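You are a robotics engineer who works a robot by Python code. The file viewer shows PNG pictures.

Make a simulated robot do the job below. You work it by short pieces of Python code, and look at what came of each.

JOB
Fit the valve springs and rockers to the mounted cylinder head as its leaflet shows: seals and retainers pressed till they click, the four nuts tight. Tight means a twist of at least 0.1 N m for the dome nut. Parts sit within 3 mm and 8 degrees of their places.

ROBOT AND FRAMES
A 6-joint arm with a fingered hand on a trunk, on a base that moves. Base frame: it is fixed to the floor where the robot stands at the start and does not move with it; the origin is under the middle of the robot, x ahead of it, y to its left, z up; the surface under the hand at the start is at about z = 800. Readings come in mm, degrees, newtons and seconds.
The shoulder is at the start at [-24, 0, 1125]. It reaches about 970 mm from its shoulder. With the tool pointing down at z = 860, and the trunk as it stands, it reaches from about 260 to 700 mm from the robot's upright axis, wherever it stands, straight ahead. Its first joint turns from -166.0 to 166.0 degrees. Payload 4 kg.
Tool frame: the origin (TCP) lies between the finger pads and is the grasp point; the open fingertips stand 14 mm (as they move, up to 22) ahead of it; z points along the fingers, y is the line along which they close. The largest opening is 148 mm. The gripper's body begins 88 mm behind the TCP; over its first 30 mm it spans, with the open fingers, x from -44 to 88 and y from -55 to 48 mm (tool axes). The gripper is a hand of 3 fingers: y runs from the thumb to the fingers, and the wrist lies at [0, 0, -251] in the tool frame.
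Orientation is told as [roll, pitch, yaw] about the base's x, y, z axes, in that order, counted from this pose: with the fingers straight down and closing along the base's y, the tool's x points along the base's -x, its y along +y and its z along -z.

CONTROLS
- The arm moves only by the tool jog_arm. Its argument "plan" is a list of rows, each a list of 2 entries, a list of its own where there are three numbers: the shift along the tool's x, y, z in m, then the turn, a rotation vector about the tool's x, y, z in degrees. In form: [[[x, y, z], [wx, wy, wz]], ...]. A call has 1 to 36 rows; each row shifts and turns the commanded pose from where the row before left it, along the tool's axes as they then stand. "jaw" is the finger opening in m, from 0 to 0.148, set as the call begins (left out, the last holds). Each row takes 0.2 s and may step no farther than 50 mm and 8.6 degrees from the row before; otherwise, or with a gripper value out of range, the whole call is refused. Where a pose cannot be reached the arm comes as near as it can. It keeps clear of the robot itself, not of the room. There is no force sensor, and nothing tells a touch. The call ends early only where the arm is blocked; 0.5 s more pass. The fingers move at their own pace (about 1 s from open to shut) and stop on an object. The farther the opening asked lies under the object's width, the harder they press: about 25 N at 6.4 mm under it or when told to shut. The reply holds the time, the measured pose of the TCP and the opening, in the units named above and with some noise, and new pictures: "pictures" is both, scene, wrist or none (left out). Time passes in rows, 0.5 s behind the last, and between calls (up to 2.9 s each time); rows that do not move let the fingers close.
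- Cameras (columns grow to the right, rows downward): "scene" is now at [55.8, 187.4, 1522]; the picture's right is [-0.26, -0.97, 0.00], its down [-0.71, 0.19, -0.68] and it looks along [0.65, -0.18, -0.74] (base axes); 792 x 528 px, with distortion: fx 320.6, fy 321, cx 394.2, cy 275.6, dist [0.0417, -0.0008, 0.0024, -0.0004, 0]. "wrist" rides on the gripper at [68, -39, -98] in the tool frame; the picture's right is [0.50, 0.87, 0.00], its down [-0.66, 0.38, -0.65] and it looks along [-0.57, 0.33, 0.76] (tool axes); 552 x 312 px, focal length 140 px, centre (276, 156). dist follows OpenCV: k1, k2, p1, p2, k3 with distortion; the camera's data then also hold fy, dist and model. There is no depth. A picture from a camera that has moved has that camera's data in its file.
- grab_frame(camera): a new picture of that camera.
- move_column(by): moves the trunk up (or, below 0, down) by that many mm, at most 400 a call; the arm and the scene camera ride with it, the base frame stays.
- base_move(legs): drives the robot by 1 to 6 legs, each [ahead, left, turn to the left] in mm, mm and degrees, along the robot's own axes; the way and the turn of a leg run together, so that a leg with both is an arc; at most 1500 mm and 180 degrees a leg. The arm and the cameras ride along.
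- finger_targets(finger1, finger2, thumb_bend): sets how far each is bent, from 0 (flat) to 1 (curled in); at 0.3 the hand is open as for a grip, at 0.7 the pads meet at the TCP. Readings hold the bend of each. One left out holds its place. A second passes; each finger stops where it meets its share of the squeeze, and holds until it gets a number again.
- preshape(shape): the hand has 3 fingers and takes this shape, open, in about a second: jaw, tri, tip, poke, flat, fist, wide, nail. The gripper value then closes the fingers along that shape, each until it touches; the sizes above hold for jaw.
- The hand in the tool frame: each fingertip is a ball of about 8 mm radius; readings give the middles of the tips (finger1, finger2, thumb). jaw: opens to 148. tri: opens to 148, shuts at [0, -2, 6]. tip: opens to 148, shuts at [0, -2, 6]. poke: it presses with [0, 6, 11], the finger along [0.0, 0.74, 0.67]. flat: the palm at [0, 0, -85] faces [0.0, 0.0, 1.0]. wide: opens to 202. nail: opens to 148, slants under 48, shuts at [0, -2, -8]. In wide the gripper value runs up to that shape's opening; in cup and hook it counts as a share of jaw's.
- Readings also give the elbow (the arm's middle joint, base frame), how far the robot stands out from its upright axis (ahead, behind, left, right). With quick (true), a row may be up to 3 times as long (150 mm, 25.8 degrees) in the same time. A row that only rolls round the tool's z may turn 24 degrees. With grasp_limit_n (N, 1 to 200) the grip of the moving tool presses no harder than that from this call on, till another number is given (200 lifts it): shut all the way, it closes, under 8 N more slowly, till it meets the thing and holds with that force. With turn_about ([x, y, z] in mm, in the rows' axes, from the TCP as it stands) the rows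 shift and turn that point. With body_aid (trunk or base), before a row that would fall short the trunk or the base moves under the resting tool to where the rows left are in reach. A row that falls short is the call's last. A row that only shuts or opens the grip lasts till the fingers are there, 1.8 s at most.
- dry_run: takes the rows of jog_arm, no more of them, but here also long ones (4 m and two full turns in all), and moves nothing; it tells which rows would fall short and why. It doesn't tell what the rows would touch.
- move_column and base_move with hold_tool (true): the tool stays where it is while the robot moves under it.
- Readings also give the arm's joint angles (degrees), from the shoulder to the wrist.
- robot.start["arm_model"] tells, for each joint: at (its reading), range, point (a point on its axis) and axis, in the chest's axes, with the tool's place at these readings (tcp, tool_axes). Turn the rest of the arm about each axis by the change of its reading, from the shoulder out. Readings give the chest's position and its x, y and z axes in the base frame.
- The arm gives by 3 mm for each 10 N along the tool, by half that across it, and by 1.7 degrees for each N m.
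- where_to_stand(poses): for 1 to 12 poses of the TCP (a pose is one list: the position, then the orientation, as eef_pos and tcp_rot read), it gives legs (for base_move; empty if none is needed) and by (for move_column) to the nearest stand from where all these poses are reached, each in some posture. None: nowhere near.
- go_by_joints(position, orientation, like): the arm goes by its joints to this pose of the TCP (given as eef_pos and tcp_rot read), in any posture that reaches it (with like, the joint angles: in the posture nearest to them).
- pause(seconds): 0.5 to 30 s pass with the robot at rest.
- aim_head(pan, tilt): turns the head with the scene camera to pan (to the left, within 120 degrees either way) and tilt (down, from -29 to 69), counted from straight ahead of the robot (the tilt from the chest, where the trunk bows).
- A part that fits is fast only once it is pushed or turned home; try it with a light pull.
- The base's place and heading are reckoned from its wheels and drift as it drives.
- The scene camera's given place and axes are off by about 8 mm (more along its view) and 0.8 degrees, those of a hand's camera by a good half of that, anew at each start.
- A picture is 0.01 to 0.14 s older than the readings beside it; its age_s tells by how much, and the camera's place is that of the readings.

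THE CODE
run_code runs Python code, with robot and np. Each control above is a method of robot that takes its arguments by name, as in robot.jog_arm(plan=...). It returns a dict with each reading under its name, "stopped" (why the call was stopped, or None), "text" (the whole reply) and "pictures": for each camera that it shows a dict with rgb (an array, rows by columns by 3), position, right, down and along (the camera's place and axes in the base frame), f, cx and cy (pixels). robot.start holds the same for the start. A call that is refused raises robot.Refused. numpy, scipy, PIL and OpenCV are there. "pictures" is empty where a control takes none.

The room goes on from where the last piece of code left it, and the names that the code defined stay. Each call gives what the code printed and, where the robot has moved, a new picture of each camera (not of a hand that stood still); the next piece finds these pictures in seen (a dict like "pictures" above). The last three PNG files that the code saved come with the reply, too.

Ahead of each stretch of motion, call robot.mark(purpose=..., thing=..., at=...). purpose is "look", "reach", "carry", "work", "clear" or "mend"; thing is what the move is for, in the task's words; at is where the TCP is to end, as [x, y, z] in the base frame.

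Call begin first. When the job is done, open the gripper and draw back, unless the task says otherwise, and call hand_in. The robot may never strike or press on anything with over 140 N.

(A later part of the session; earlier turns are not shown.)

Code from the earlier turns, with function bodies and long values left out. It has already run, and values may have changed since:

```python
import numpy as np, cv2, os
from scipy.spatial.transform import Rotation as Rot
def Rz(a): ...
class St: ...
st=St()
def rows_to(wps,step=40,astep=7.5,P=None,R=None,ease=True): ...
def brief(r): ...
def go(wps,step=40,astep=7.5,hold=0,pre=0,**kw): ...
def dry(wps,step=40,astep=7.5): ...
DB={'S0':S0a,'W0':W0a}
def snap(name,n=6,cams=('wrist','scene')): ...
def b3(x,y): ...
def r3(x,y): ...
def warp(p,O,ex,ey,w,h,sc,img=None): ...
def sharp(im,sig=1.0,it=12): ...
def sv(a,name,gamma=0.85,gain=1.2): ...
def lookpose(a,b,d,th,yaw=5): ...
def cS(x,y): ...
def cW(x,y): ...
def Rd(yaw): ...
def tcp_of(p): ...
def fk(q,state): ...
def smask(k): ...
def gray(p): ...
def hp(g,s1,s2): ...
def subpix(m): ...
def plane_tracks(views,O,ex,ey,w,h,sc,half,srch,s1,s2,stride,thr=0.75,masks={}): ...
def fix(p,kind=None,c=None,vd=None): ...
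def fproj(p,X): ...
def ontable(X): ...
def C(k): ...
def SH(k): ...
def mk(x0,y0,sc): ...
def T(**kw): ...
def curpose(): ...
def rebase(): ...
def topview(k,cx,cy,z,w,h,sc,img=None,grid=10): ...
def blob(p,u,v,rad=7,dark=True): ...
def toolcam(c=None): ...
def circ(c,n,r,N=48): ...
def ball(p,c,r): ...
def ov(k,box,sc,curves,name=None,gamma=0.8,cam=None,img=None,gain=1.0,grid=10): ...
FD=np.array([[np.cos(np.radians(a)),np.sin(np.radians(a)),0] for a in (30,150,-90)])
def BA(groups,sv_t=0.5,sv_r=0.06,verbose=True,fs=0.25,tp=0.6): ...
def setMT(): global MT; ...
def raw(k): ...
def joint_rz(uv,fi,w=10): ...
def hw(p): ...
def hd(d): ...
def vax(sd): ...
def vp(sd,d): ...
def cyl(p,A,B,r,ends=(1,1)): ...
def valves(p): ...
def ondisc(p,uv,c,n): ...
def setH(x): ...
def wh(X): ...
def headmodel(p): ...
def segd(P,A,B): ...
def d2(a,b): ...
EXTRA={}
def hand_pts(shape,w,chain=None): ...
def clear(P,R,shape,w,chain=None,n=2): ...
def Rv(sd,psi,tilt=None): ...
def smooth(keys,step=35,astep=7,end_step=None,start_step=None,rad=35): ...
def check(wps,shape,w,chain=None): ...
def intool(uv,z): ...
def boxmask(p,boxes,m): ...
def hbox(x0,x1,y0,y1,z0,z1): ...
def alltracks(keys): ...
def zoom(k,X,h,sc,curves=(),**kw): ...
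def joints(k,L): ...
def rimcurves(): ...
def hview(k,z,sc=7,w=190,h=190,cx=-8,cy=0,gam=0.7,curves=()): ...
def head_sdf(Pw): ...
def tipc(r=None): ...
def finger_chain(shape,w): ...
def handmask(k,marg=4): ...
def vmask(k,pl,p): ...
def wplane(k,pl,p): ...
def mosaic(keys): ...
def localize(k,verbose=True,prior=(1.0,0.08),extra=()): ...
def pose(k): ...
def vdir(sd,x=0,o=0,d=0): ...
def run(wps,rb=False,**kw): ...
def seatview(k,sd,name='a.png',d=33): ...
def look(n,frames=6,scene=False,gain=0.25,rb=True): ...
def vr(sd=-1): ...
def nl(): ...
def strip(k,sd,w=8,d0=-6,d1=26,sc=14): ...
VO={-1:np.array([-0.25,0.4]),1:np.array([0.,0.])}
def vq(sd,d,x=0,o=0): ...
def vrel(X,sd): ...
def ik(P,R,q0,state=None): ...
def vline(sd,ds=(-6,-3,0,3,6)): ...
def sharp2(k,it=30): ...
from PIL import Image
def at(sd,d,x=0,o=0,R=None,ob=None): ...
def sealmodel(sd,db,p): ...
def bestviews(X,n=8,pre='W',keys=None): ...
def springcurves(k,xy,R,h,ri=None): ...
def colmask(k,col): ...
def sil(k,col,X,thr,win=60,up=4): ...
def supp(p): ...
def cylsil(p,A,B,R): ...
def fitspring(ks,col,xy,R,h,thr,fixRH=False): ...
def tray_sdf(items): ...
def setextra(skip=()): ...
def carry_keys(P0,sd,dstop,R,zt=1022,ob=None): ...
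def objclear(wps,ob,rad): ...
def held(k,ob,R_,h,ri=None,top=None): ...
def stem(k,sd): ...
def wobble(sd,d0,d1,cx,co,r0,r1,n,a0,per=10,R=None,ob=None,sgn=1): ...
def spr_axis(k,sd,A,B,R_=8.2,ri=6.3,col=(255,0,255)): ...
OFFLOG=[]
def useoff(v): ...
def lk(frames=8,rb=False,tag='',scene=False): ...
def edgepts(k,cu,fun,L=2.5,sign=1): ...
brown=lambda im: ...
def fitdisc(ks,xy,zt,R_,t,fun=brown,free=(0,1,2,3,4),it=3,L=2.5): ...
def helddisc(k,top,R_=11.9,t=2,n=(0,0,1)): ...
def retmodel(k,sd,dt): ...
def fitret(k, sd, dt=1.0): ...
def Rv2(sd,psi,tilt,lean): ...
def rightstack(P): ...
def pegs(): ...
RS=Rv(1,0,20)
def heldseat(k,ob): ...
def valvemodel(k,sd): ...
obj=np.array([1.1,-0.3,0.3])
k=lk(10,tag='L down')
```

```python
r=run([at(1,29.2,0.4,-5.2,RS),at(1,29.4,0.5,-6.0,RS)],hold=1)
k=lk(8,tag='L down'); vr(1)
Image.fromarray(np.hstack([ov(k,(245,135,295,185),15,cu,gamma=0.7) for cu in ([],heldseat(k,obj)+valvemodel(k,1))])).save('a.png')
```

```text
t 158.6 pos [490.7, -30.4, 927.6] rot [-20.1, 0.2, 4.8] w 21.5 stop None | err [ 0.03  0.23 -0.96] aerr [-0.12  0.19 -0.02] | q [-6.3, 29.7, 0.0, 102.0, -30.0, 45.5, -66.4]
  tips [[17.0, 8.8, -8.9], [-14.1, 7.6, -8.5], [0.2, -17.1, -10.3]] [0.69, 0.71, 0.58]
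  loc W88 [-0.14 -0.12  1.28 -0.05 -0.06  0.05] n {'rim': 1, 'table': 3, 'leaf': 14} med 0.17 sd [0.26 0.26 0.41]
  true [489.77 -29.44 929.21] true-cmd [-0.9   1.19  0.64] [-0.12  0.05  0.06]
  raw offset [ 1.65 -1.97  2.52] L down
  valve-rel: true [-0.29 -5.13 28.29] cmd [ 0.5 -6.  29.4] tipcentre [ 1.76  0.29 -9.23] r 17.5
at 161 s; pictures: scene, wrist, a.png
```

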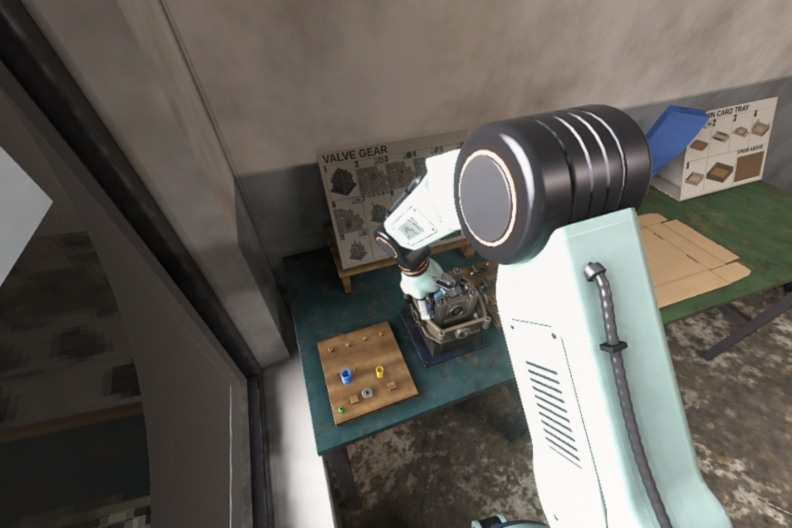

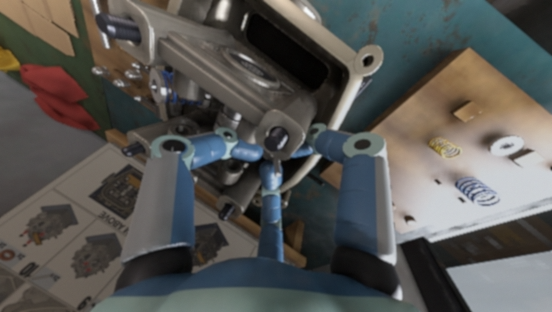

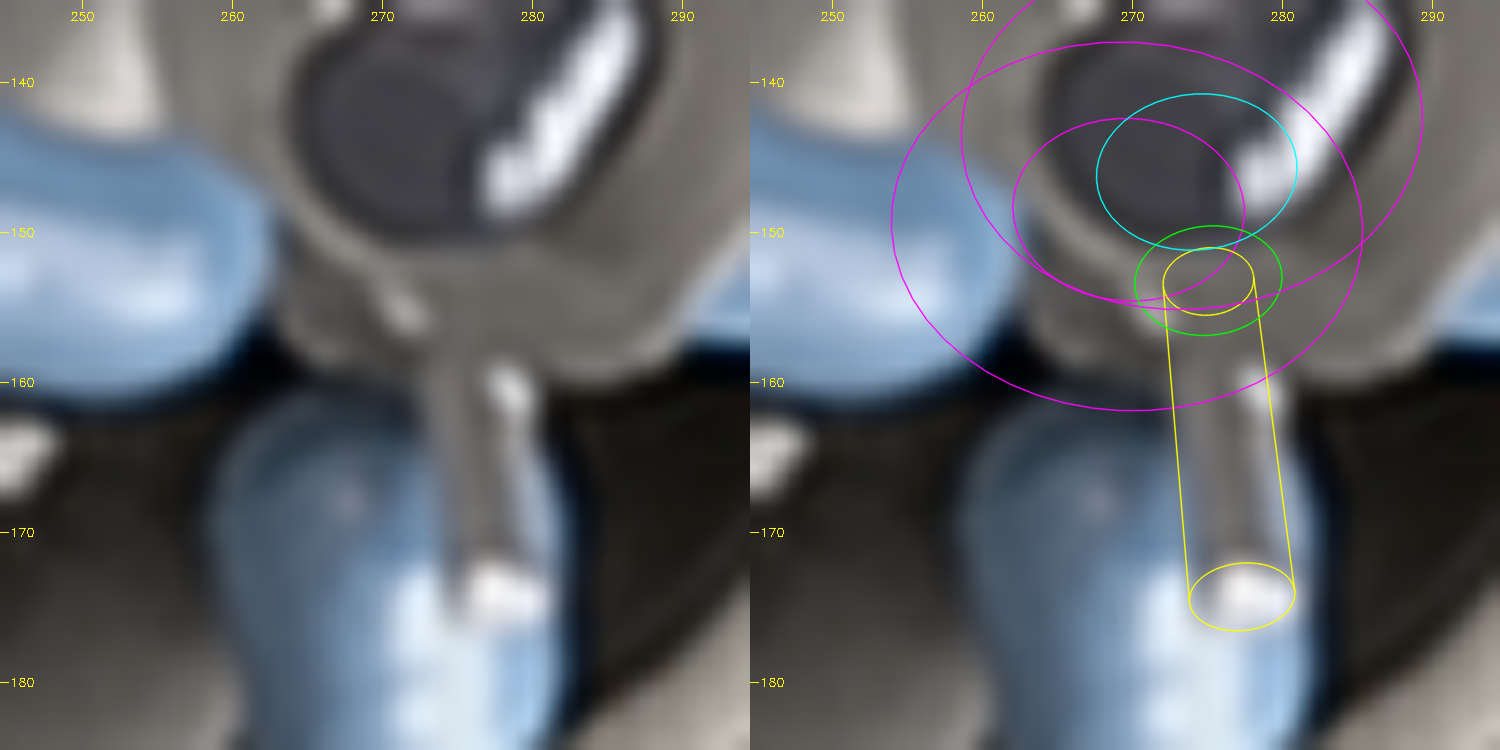

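```python
g=robot.grab_frame(camera='wrist'); print(g['text'])
k=lk(12,tag='L down',scene=True)
def seatat(k,sd,x,o,d,col=(255,0,255)): return [(circ(vq(sd,d-4,x,o),vax(sd),13.5),col),(circ(vq(sd,d-1.5,x,o),vax(sd),7),col)]
Image.fromarray(np.hstack([ov(k,(240,130,300,180),15,cu,gamma=0.55,gain=1.3) for cu in ([],seatat(k,1,0,0,36.9)+seatat(k,1,0,-3,28.5,(0,255,0)))])).save('a.png')
```

```text
taken
  loc W89 [-0.14 -0.14  1.3  -0.05 -0.06  0.05] n {'rim': 1, 'table': 3, 'leaf': 14} med 0.17 sd [0.26 0.26 0.41]
  true [489.78 -29.46 929.24] true-cmd [-0.89  1.17  0.68] [-0.12  0.04  0.05]
  raw offset [ 1.66 -2.    2.55] L down
at 168 s; pictures: a.png
```

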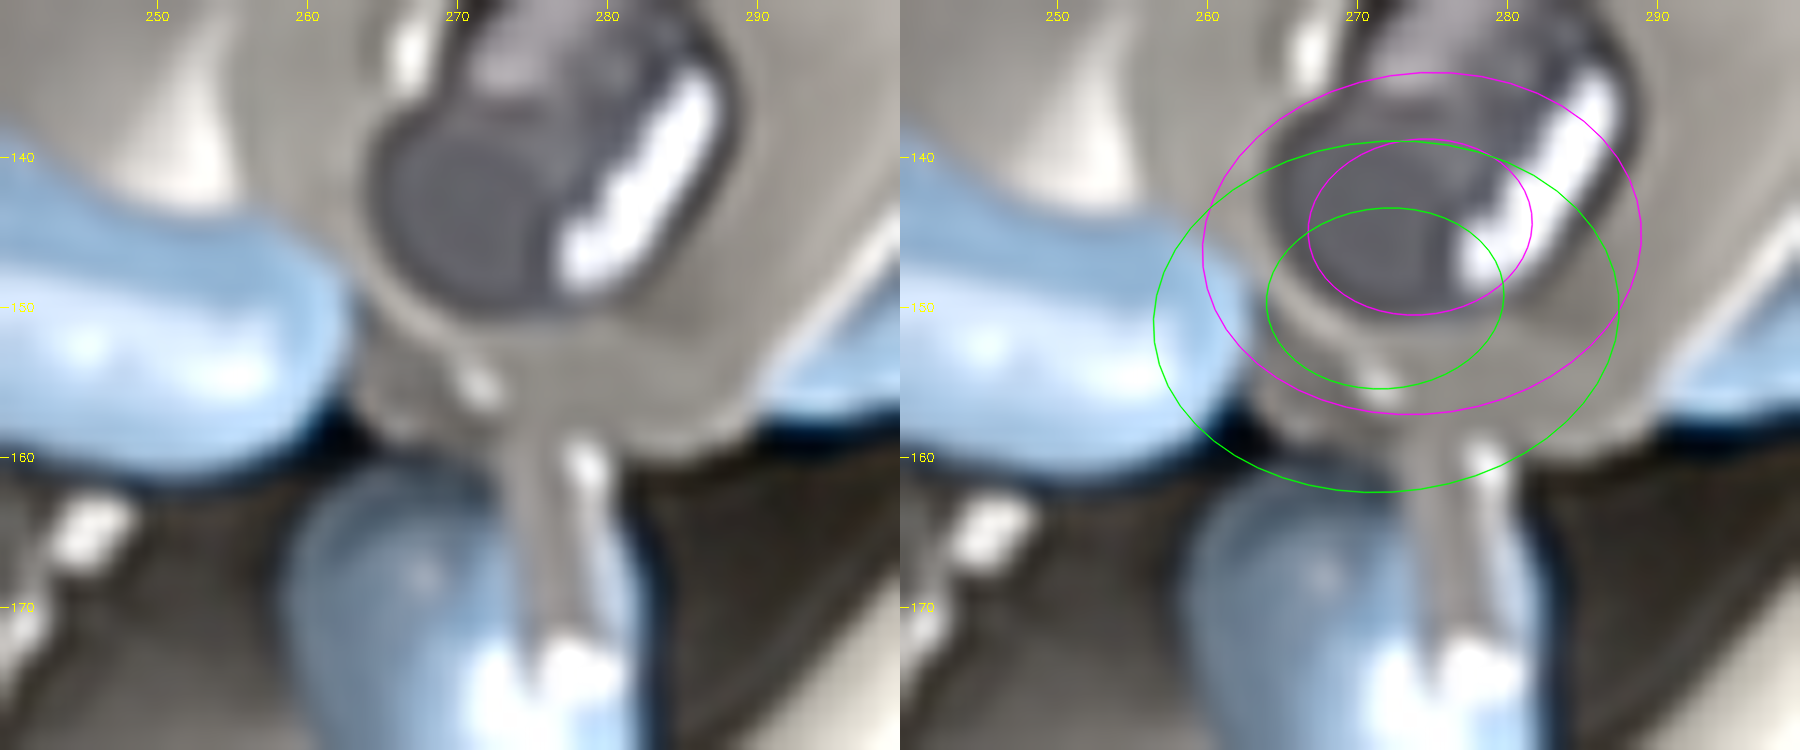

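```python
robot.mark(purpose='clear',thing='spring seat',at=list(map(float,vq(1,-20))))
r=run([(st.P.copy(),st.R.copy(),50)],hold=1,jaw=0.022,grasp_limit_n=200)
k=lk(8,tag='L down'); vr(1)
Image.fromarray(np.hstack([ov(k,(240,130,300,180),15,cu,gamma=0.55,gain=1.3) for cu in ([],seatat(k,1,0,0,36.9)+seatat(k,1,0,-3,28.5,(0,255,0)))])).save('a.png')
```

```text
t 168.7 pos [490.5, -30.2, 929.4] rot [-20.1, 0.2, 4.8] w 21.6 stop None | err [-0.17  0.43  0.84] aerr [-0.12  0.19 -0.02] | q [-6.2, 29.6, 0.0, 102.0, -30.0, 45.5, -66.5]
  tips [[16.8, 9.8, -8.2], [-16.9, 8.9, -7.6], [0.4, -19.2, -7.8]] [0.69, 0.69, 0.58]
  loc W90 [-0.14  0.66  0.06  0.   -0.03  0.06] n {'rim': 1, 'table': 2, 'leaf': 12} med 0.13 sd [0.24 0.24 0.42]
  true [490.21 -30.93 929.2 ] true-cmd [-0.46 -0.31  0.64] [-0.16  0.03  0.05]
  raw offset [ 2.08 -3.47  2.51] L down
  valve-rel: true [ 0.01 -6.51 28.93] cmd [ 0.5 -6.  29.4] tipcentre [ 0.2   0.05 -7.87] r 19.3
at 169 s; pictures: scene, wrist, a.png
```

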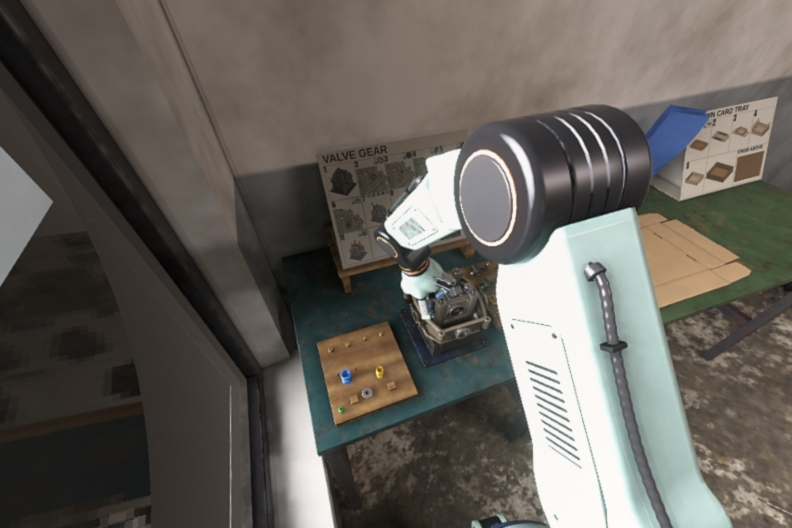

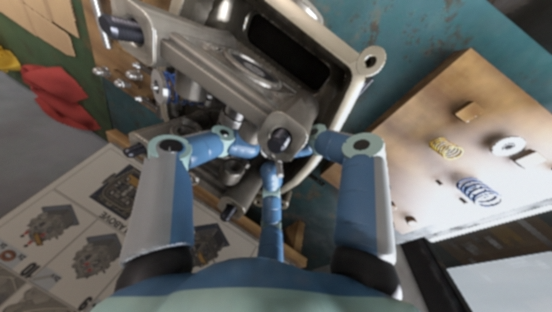

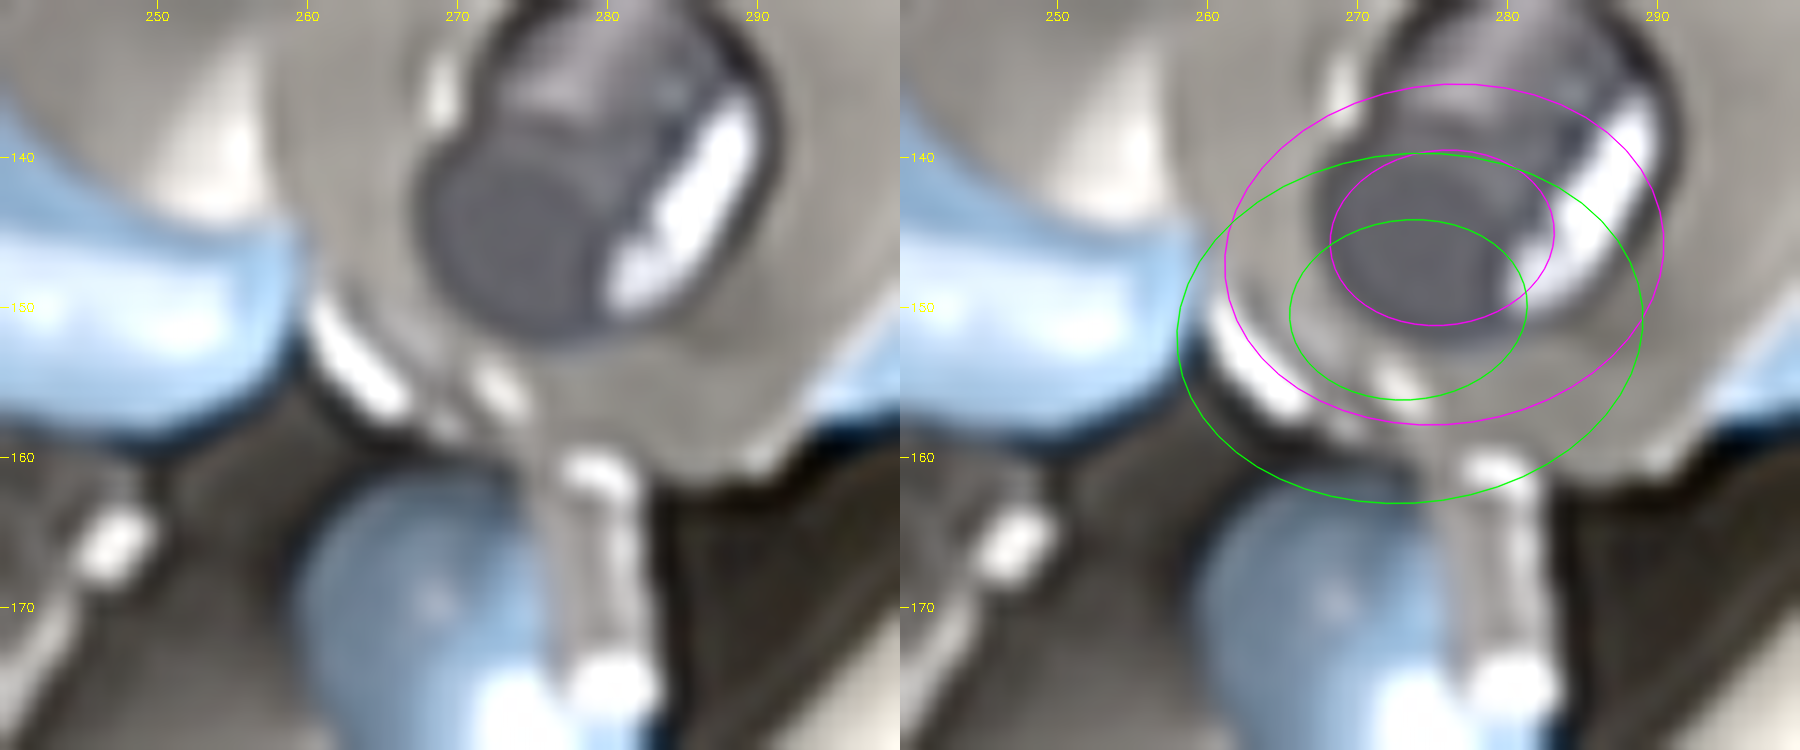

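```python
r=run([at(1,d,x,o,RS) for d,x,o in ((28.5,0.3,-4.8),(26,0.2,-3),(20,0,-1.5),(10,0,-0.5),(-3,0,0),(-18,0,0))])
k=lk(12,tag='L retreat')
Image.fromarray(np.hstack([zoom(k,vq(1,28),22,18,cu,gamma=0.6,gain=1.2) for cu in ([],seatat(k,1,0,0,36.9)+valvemodel(k,1)[:-2])])).save('a.png')
```

```text
t 170.5 pos [488.6, -6.8, 966.1] rot [-20.1, 0.0, 4.8] w 22.4 stop None | err [ 0.56 -1.37 -2.97] aerr [-0.1  -0.01 -0.02] | q [-9.2, 26.1, 0.0, 100.8, -27.9, 50.7, -66.9]
  tips [[16.8, 9.8, -8.2], [-15.9, 8.8, -7.7], [0.4, -19.2, -7.8]] [0.69, 0.7, 0.58]
  loc W91 [ 1.03  0.52  0.01 -0.11 -0.03  0.08] n {'rim': 1, 'table': 24, 'leaf': 19} med 0.16 sd [0.24 0.31 0.36]
  true [488.08  -6.18 967.48] true-cmd [ 0.03 -0.75 -1.59] [-0.1   0.02  0.12]
  raw offset [ 2.58 -3.91  0.28] L retreat
at 170 s; pictures: scene, wrist, a.png
```

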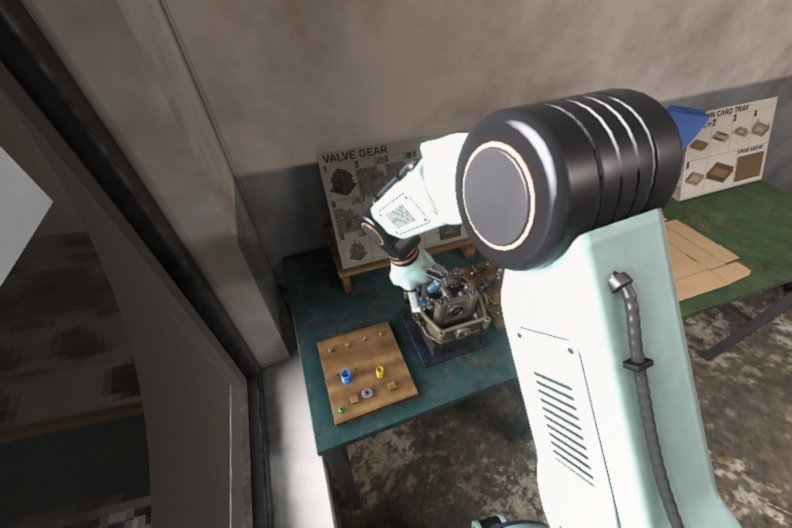

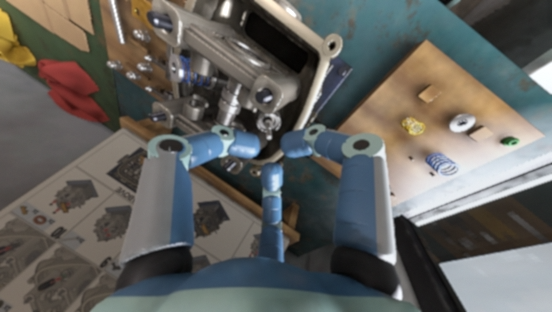

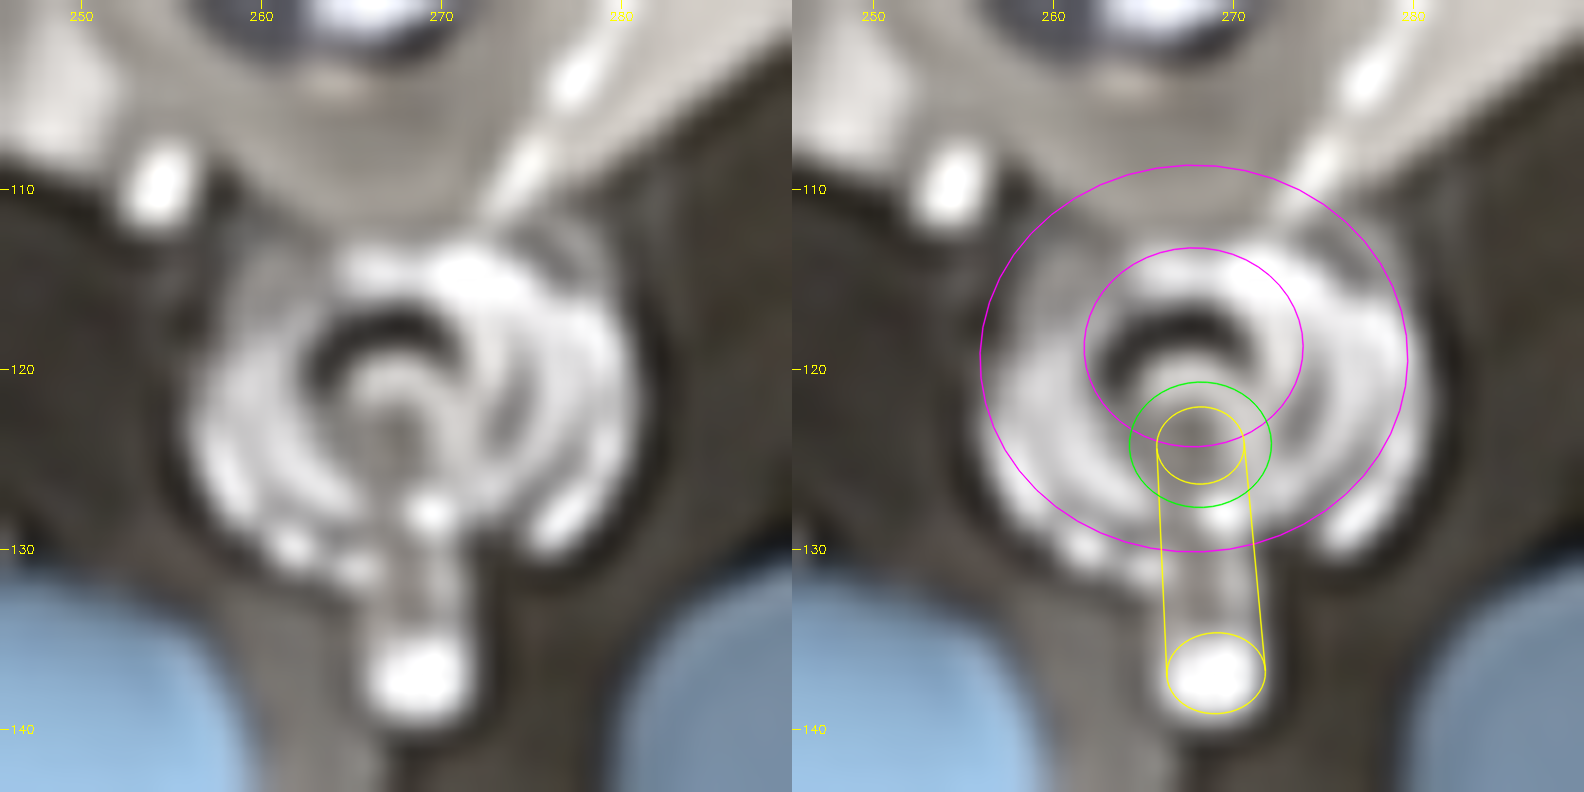

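```python
print([(q,np.round(vrel(pose(q)[0],-1),0)) for q in ['W%d'%i for i in range(12,31)] if q in DB])
ims=[]
for q,sd in (('W15',-1),('W30',-1),('W55',-1),('W91',1)):
    ims.append(np.vstack([zoom(q,vq(sd,30),18,13,cu,gamma=0.8,gain=1.0) for cu in ([],seatat(q,sd,0,0,36.9)+valvemodel(q,sd)[:-2])]))
Image.fromarray(np.hstack(ims)).save('a.png')
```

```text
[('W12', array([  2.,  -0., -12.])), ('W13', array([ 2., -3., 10.])), ('W14', array([-1., -3., 28.])), ('W15', array([ -1.,  -2., -32.])), ('W16', array([  4., -50., -42.])), ('W17', array([  4., -51., -42.])), ('W18', array([ -1.,   2., -29.])), ('W19', array([ 2., -2., 14.])), ('W20', array([-1.,  1., 18.])), ('W21', array([-2.,  0., 21.])), ('W22', array([-1.,  1., 23.])), ('W23', array([ 0., -1., 20.])), ('W24', array([ -1.,  -1., -36.])), ('W25', array([  8., -50., -42.])), ('W26', array([  1., -24., -44.])), ('W27', array([-2., -2.,  3.])), ('W28', array([ 1.,  1., 22.])), ('W29', array([-0., -2., 25.])), ('W30', array([ -1.,  -3., -37.]))]
at 170 s; pictures: a.png
```

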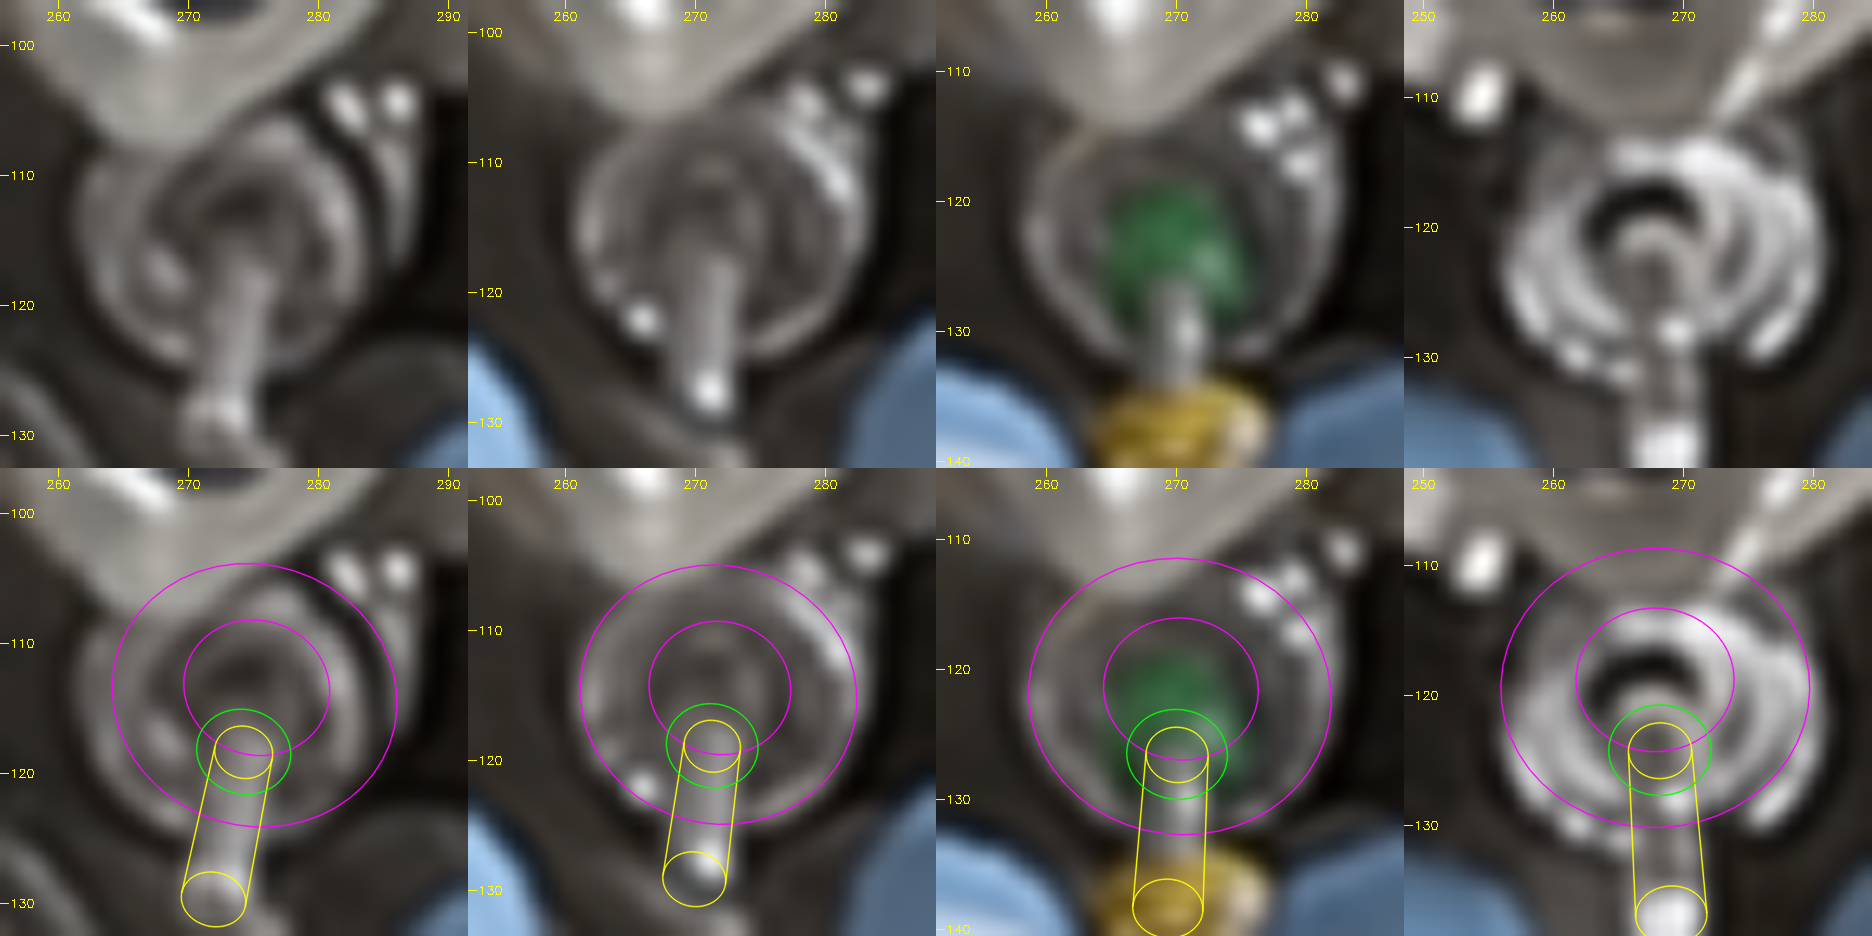

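```python
def valve_sdf(sd,parts):
    def f(P):
        Pw=hw(P); a=vax(sd); out=[]
        for (x,o,r_,d0,d1) in parts:
            D=Pw-vq(sd,0,x,o); d=-(D@a); rr=np.linalg.norm(D+np.outer(d,a),axis=1); out.append(d2(rr-r_,abs(d-(d0+d1)/2)-(d1-d0)/2))
        return np.min(out,0)
    return f
EXTRA.clear(); EXTRA['stem']=valve_sdf(1,[(0,0,2.65,0,24),(0,0,4.3,23.6,37)])
print(FD)
def nailtip(fi,w): return FD[fi]*(8+w/2-4.4)+np.array([0,0,0.5])
out=[]
for ang in (20,35,50):
  u=np.array([np.cos(np.radians(ang)),np.sin(np.radians(ang))])
  for w in (10,16,22,28,34):
    for psi in (-12,-6,0,6,12):
        for tilt in (14,18,22,26,30,34):
            for lean in (-15,-10,-5,0,5,10,15):
                R=Rv2(1,psi,tilt,lean); cs=[]
                for rad in (17,13.5):
                    P=vq(1,34.0,*(u*rad))-R@nailtip(1,w); cs.append(clear(P,R,'nail',w,n=1)[0])
                    if cs[-1][0]<-3: break
                out.append((min(cs),ang,w,psi,tilt,lean))
out.sort(reverse=True)
for o_ in out[:12]: print(o_)
```

```text
[[ 0.87  0.5   0.  ]
 [-0.87  0.5   0.  ]
 [ 0.   -1.    0.  ]]
((-3.3, 'cam', 'f2l1'), 35, 22, -12, 14, 10)
((-3.4, 'rim', 'f1l1'), 20, 28, 0, 22, 5)
((-3.5, 'cam', 'f2l2'), 20, 34, 0, 22, 5)
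((-3.6, 'rim', 'f1l1'), 35, 28, -12, 14, 15)
((-3.6, 'cam', 'f2l2'), 35, 34, -12, 14, 15)
((-3.7, 'cradle', 'f2l1'), 35, 10, -12, 14, 10)
((-3.8, 'rim', 'f0l2'), 35, 22, -12, 18, 10)
((-3.8, 'rim', 'f0l2'), 35, 16, -12, 18, 10)
((-3.8, 'rim', 'f0l2'), 20, 28, -6, 22, 5)
((-3.8, 'rim', 'f0l1'), 20, 22, -6, 22, 5)
((-3.8, 'cam', 'f2l1'), 35, 16, -6, 14, 5)
((-3.9, 'rim', 'f0l2'), 20, 34, -6, 22, 5)
at 170 s; pictures: none, as the robot has not moved
```

```python
EXTRA['R']=rightstack
def openclear(P,R):
    out=[]
    for r_,z in ((20,-8),(35,-3),(35,14),(50,14),(66,12),(82,6)):
        ch=[(35,-92),(50+(r_-23)*0.25,-42.5),(35+(r_-23)*0.70,-14.5+max(0,z-6)),(r_,z)]
        out.append(clear(P,R,'tip',0,chain=ch,n=1)[0])
    return min(out)
RT=Rv(1,0,21)
for d in (-25,-35,-45,-55): print(d,np.round(vq(1,d)),openclear(vq(1,d),RT),openclear(vq(1,d,0,8),RT))
OB=np.array([0,0,6.0])
for tilt in (19,21,23):
    R=Rv(1,0,tilt); print(tilt,[clear(at(1,d,x,o,R,OB)[0],R,'tip',26,n=2) for d,x,o in ((29.5,1.2,1.3),(30.4,-0.8,-1.5))])
print(st.log[16][2]['fingertips'],st.log[25][2]['fingertips'],st.log[26][2]['fingertips'])
```

```text
-25 [487.  -3. 975.] (11.4, 'boss', 'f2l2') (11.7, 'boss', 'f2l2')
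-35 [486.   1. 984.] (18.3, 'boss', 'f2l2') (18.6, 'boss', 'f2l2')
-45 [486.   5. 993.] (25.0, 'tower', 'f2l2') (23.1, 'tower', 'f2l2')
-55 [ 486.   10. 1002.] (30.9, 'stud', 'f2l2') (28.8, 'tower', 'f2l2')
19 [[(-0.9, 'cradle', 'f2l1'), (0.6, 'rim', 'f0l2')], [(-0.4, 'cam', 'f2l2'), (-0.1, 'tower', 'f0l2')]]
21 [[(-0.8, 'cradle', 'f2l1'), (-0.1, 'rim', 'f0l2')], [(0.0, 'tower', 'f0l2'), (0.3, 'cam', 'f2l2')]]
23 [[(-0.8, 'rim', 'f0l2'), (-0.7, 'cradle', 'f2l1')], [(0.1, 'tower', 'f0l2'), (0.8, 'cradle', 'f2l1')]]
[[14.1, 8.3, 3.0], [-13.9, 7.9, 2.7], [0.5, -19.2, 3.5]] [[17.9, 11.1, 6.8], [-16.7, 11.0, 5.9], [-0.2, -20.7, 6.0]] [[17.9, 11.1, 6.8], [-18.8, 10.5, 5.9], [-0.3, -22.7, 6.1]]
at 170 s; pictures: none, as the robot has not moved
```

```python
robot.mark(purpose='mend',thing='spring seat',at=list(map(float,at(1,30.4,0,0,RT,OB)[0])))
useoff((2.2,-3.0,1.8))
r=run([(vq(1,-28),RS,50),(vq(1,-37),RT,50)])
r=robot.preshape(shape='tip'); st.last=r; print(r['fingertips'],r['stopped'])
wps=[at(1,-31,0,0,RT,OB)]*3+[at(1,-29,0,0,RT,OB),at(1,-22,0,0,RT,OB),at(1,-10,0.2,0.3,RT,OB),at(1,3,0.5,0.6,RT,OB),at(1,13,0.7,0.9,RT,OB),at(1,20,0.7,1.0,RT,OB)]
r=run(wps,jaw=0.026,grasp_limit_n=200); obj=OB.copy()
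k=lk(10,tag='L near'); vr(1)
Image.fromarray(np.hstack([zoom(k,vq(1,22),26,15,cu,gamma=0.6,gain=1.2) for cu in ([],seatat(k,1,0,0,36.9)+valvemodel(k,1)[:-2])])).save('a.png')
```

```text
t 171.4 pos [487.0, 0.9, 984.7] rot [-21.2, -0.1, 4.9] w 22.4 stop None | err [ 0.69 -1.14 -1.44] aerr [-0.19 -0.12  0.08] | q [-10.7, 24.5, 0.0, 100.5, -28.5, 53.3, -65.8]
  tips [[16.8, 9.8, -8.2], [-15.9, 8.8, -7.7], [0.4, -19.2, -7.8]] [0.69, 0.7, 0.58]
[[68.5, 39.3, 6.9], [-69.0, 40.0, 7.0], [-0.3, -79.0, 7.3]] None
t 176.8 pos [489.1, -19.6, 940.1] rot [-21.1, 0.0, 4.7] w 27.8 stop None | err [ 0.34 -0.92  0.52] aerr [-0.1  -0.01 -0.12] | q [-8.2, 28.6, 0.0, 102.1, -30.9, 47.5, -64.5]
  tips [[17.7, 10.6, 5.1], [-17.7, 11.1, 5.5], [-0.1, -20.5, 6.1]] [0.63, 0.63, 0.62]
  loc W92 [-0.02  0.69  0.32 -0.04  0.02  0.08] n {'rim': 1, 'table': 3, 'leaf': 23} med 0.12 sd [0.24 0.25 0.4 ]
  true [487.9  -18.93 941.21] true-cmd [-0.86 -0.25  1.63] [-0.19 -0.03  0.09]
  raw offset [ 1.34 -3.25  3.43] L near
  valve-rel: true [-0.17  0.14 18.59] cmd [ 0.7  1.  20. ] tipcentre [-0.15  0.17  5.57] r 20.7
at 177 s; pictures: scene, wrist, a.png
```

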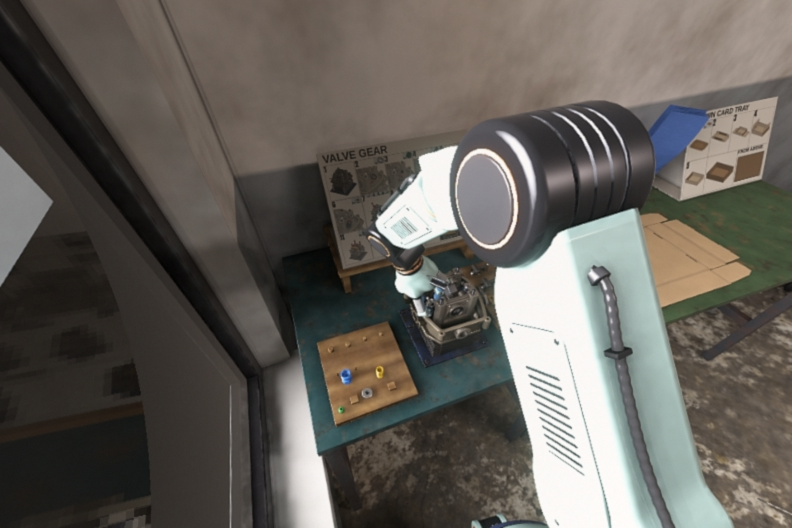

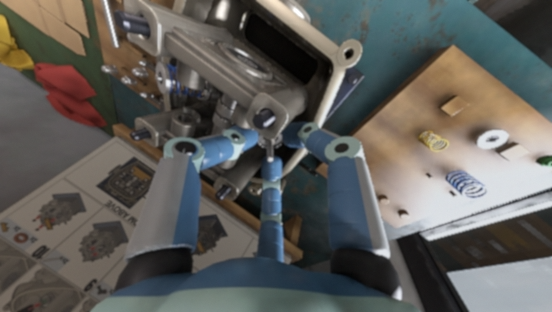

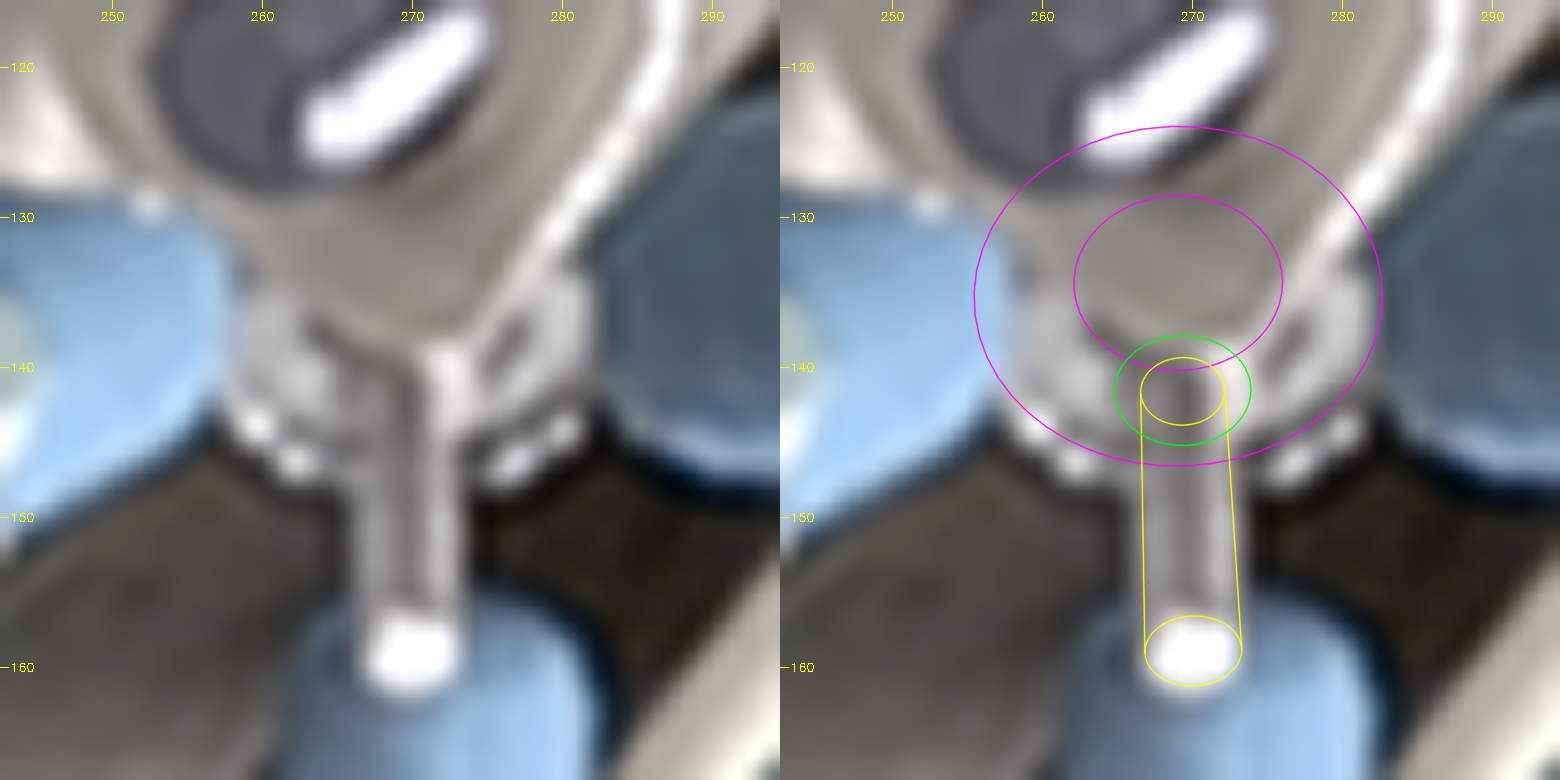

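```python
useoff(OFFLOG[-1][3])
r=run([at(1,d,x,o,RT,OB) for d,x,o in ((21,0.6,0.7),(24.5,1.1,1.1),(27.5,1.1,1.1),(30,1.1,1.1))],jaw=0.0291)
k=lk(8,tag='L down'); vr(1)
Image.fromarray(np.hstack([zoom(k,vq(1,22),26,15,cu,gamma=0.6,gain=1.2) for cu in ([],seatat(k,1,0,0,36.9)+valvemodel(k,1)[:-2])])).save('a.png')
```

```text
t 178.1 pos [490.5, -22.7, 932.5] rot [-21.0, -0.2, 4.8] w 28.8 stop None | err [1.   0.04 2.04] aerr [ 0.02 -0.2  -0.02] | q [-7.7, 29.5, 0.0, 101.9, -31.1, 46.4, -64.6]
  tips [[18.3, 9.6, 5.3], [-19.1, 9.6, 4.9], [0.0, -21.7, 7.2]] [0.64, 0.63, 0.62]
  loc W93 [-0.09 -0.49  0.55 -0.03  0.01 -0.  ] n {'rim': 1, 'leaf': 21} med 0.1 sd [0.23 0.22 0.44]
  true [490.08 -21.76 933.42] true-cmd [0.58 0.98 2.96] [ 0.11 -0.24  0.18]
  raw offset [ 1.92 -2.27  6.39] L down
  valve-rel: true [ 1.79  0.71 26.92] cmd [ 1.1  1.1 30. ] tipcentre [-0.4  -0.47  5.8 ] r 21.2
at 178 s; pictures: scene, wrist, a.png
```

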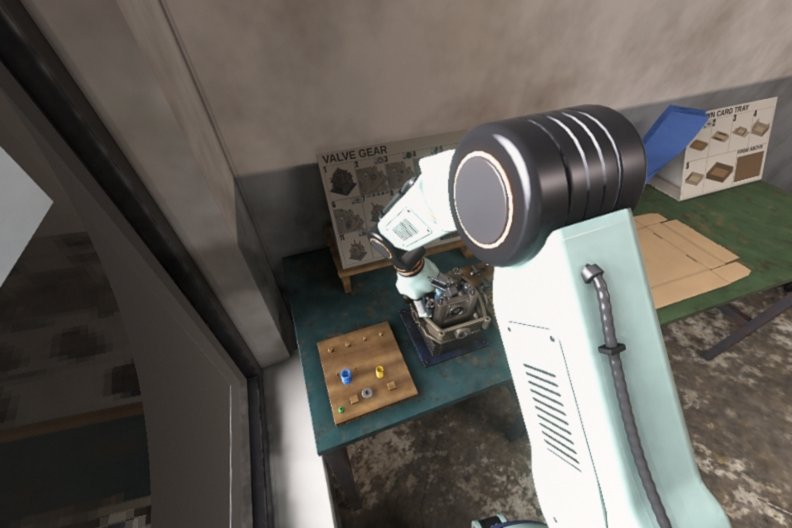

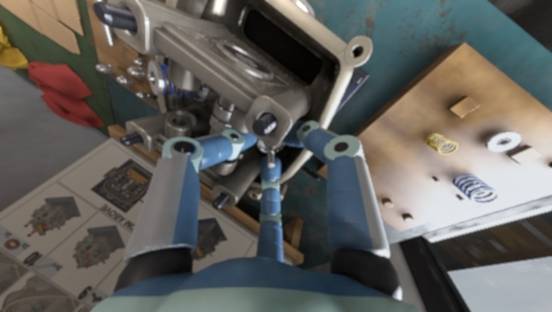

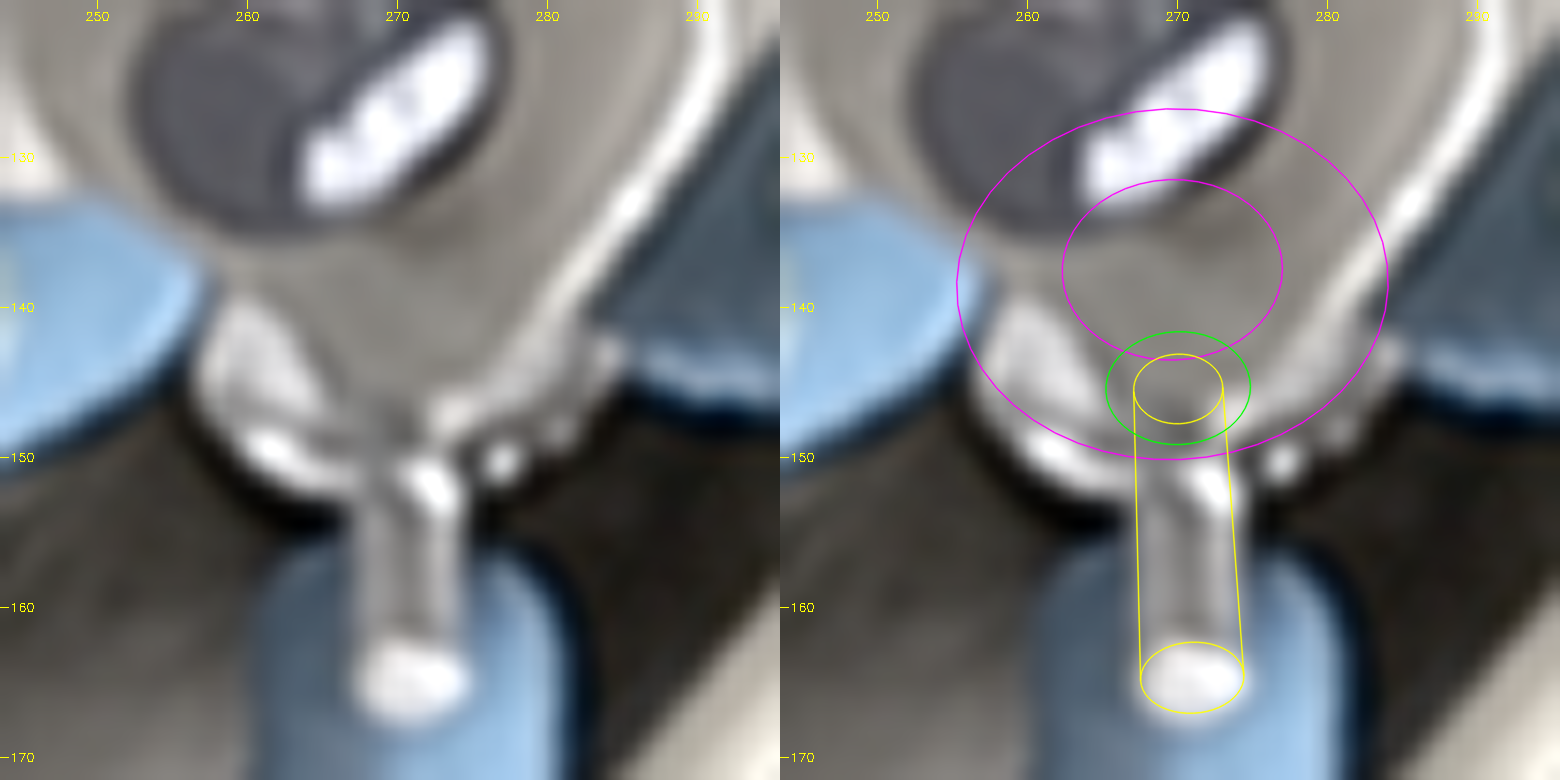

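```python
print(clear(st.Pt,st.Rt,'tip',27,n=4))
r=run([at(1,d,x,o,RT,OB) for d,x,o in ((30,0.2,0.2),(30.3,-0.7,-0.7),(30.6,-1.5,-1.5),(30.8,-1.8,-1.9))])
k=lk(8,tag='L down'); vr(1); print(clear(st.Pt,st.Rt,'tip',27,n=4))
Image.fromarray(np.hstack([zoom(k,vq(1,22),26,15,cu,gamma=0.6,gain=1.2) for cu in ([],seatat(k,1,0,0,36.9)+valvemodel(k,1)[:-2])])).save('a.png')
```

```text
[(-1.1, 'cradle', 'f2l2'), (1.2, 'tower', 'f1l2'), (1.3, 'rim', 'f0l2'), (3.7, 'boss', 'f2l1')]
t 179.4 pos [488.7, -25.4, 933.5] rot [-20.9, -0.2, 4.8] w 29.7 stop None | err [1.83 0.63 2.5 ] aerr [ 0.12 -0.19 -0.02] | q [-7.3, 29.1, 0.0, 102.4, -31.0, 46.1, -64.9]
  tips [[17.1, 11.5, 6.1], [-20.8, 12.0, 6.2], [0.0, -21.7, 7.2]] [0.63, 0.61, 0.62]
  loc W94 [-0.38  0.02 -0.01 -0.02 -0.01  0.04] n {'rim': 1, 'table': 2, 'leaf': 19} med 0.15 sd [0.29 0.3  0.4 ]
  true [488.5  -25.08 933.79] true-cmd [1.63 0.95 2.79] [ 0.14 -0.08  0.11]
  raw offset [ 2.97 -2.3   6.22] L down
  valve-rel: true [-0.08 -2.32 27.92] cmd [-1.8 -1.9 30.8] tipcentre [-2.    0.33  6.5 ] r 22.1
[(0.1, 'tower', 'f1l2'), (0.8, 'cradle', 'f2l2'), (1.0, 'cam', 'f2l2'), (3.4, 'rim', 'f0l2')]
at 180 s; pictures: scene, wrist, a.png
```

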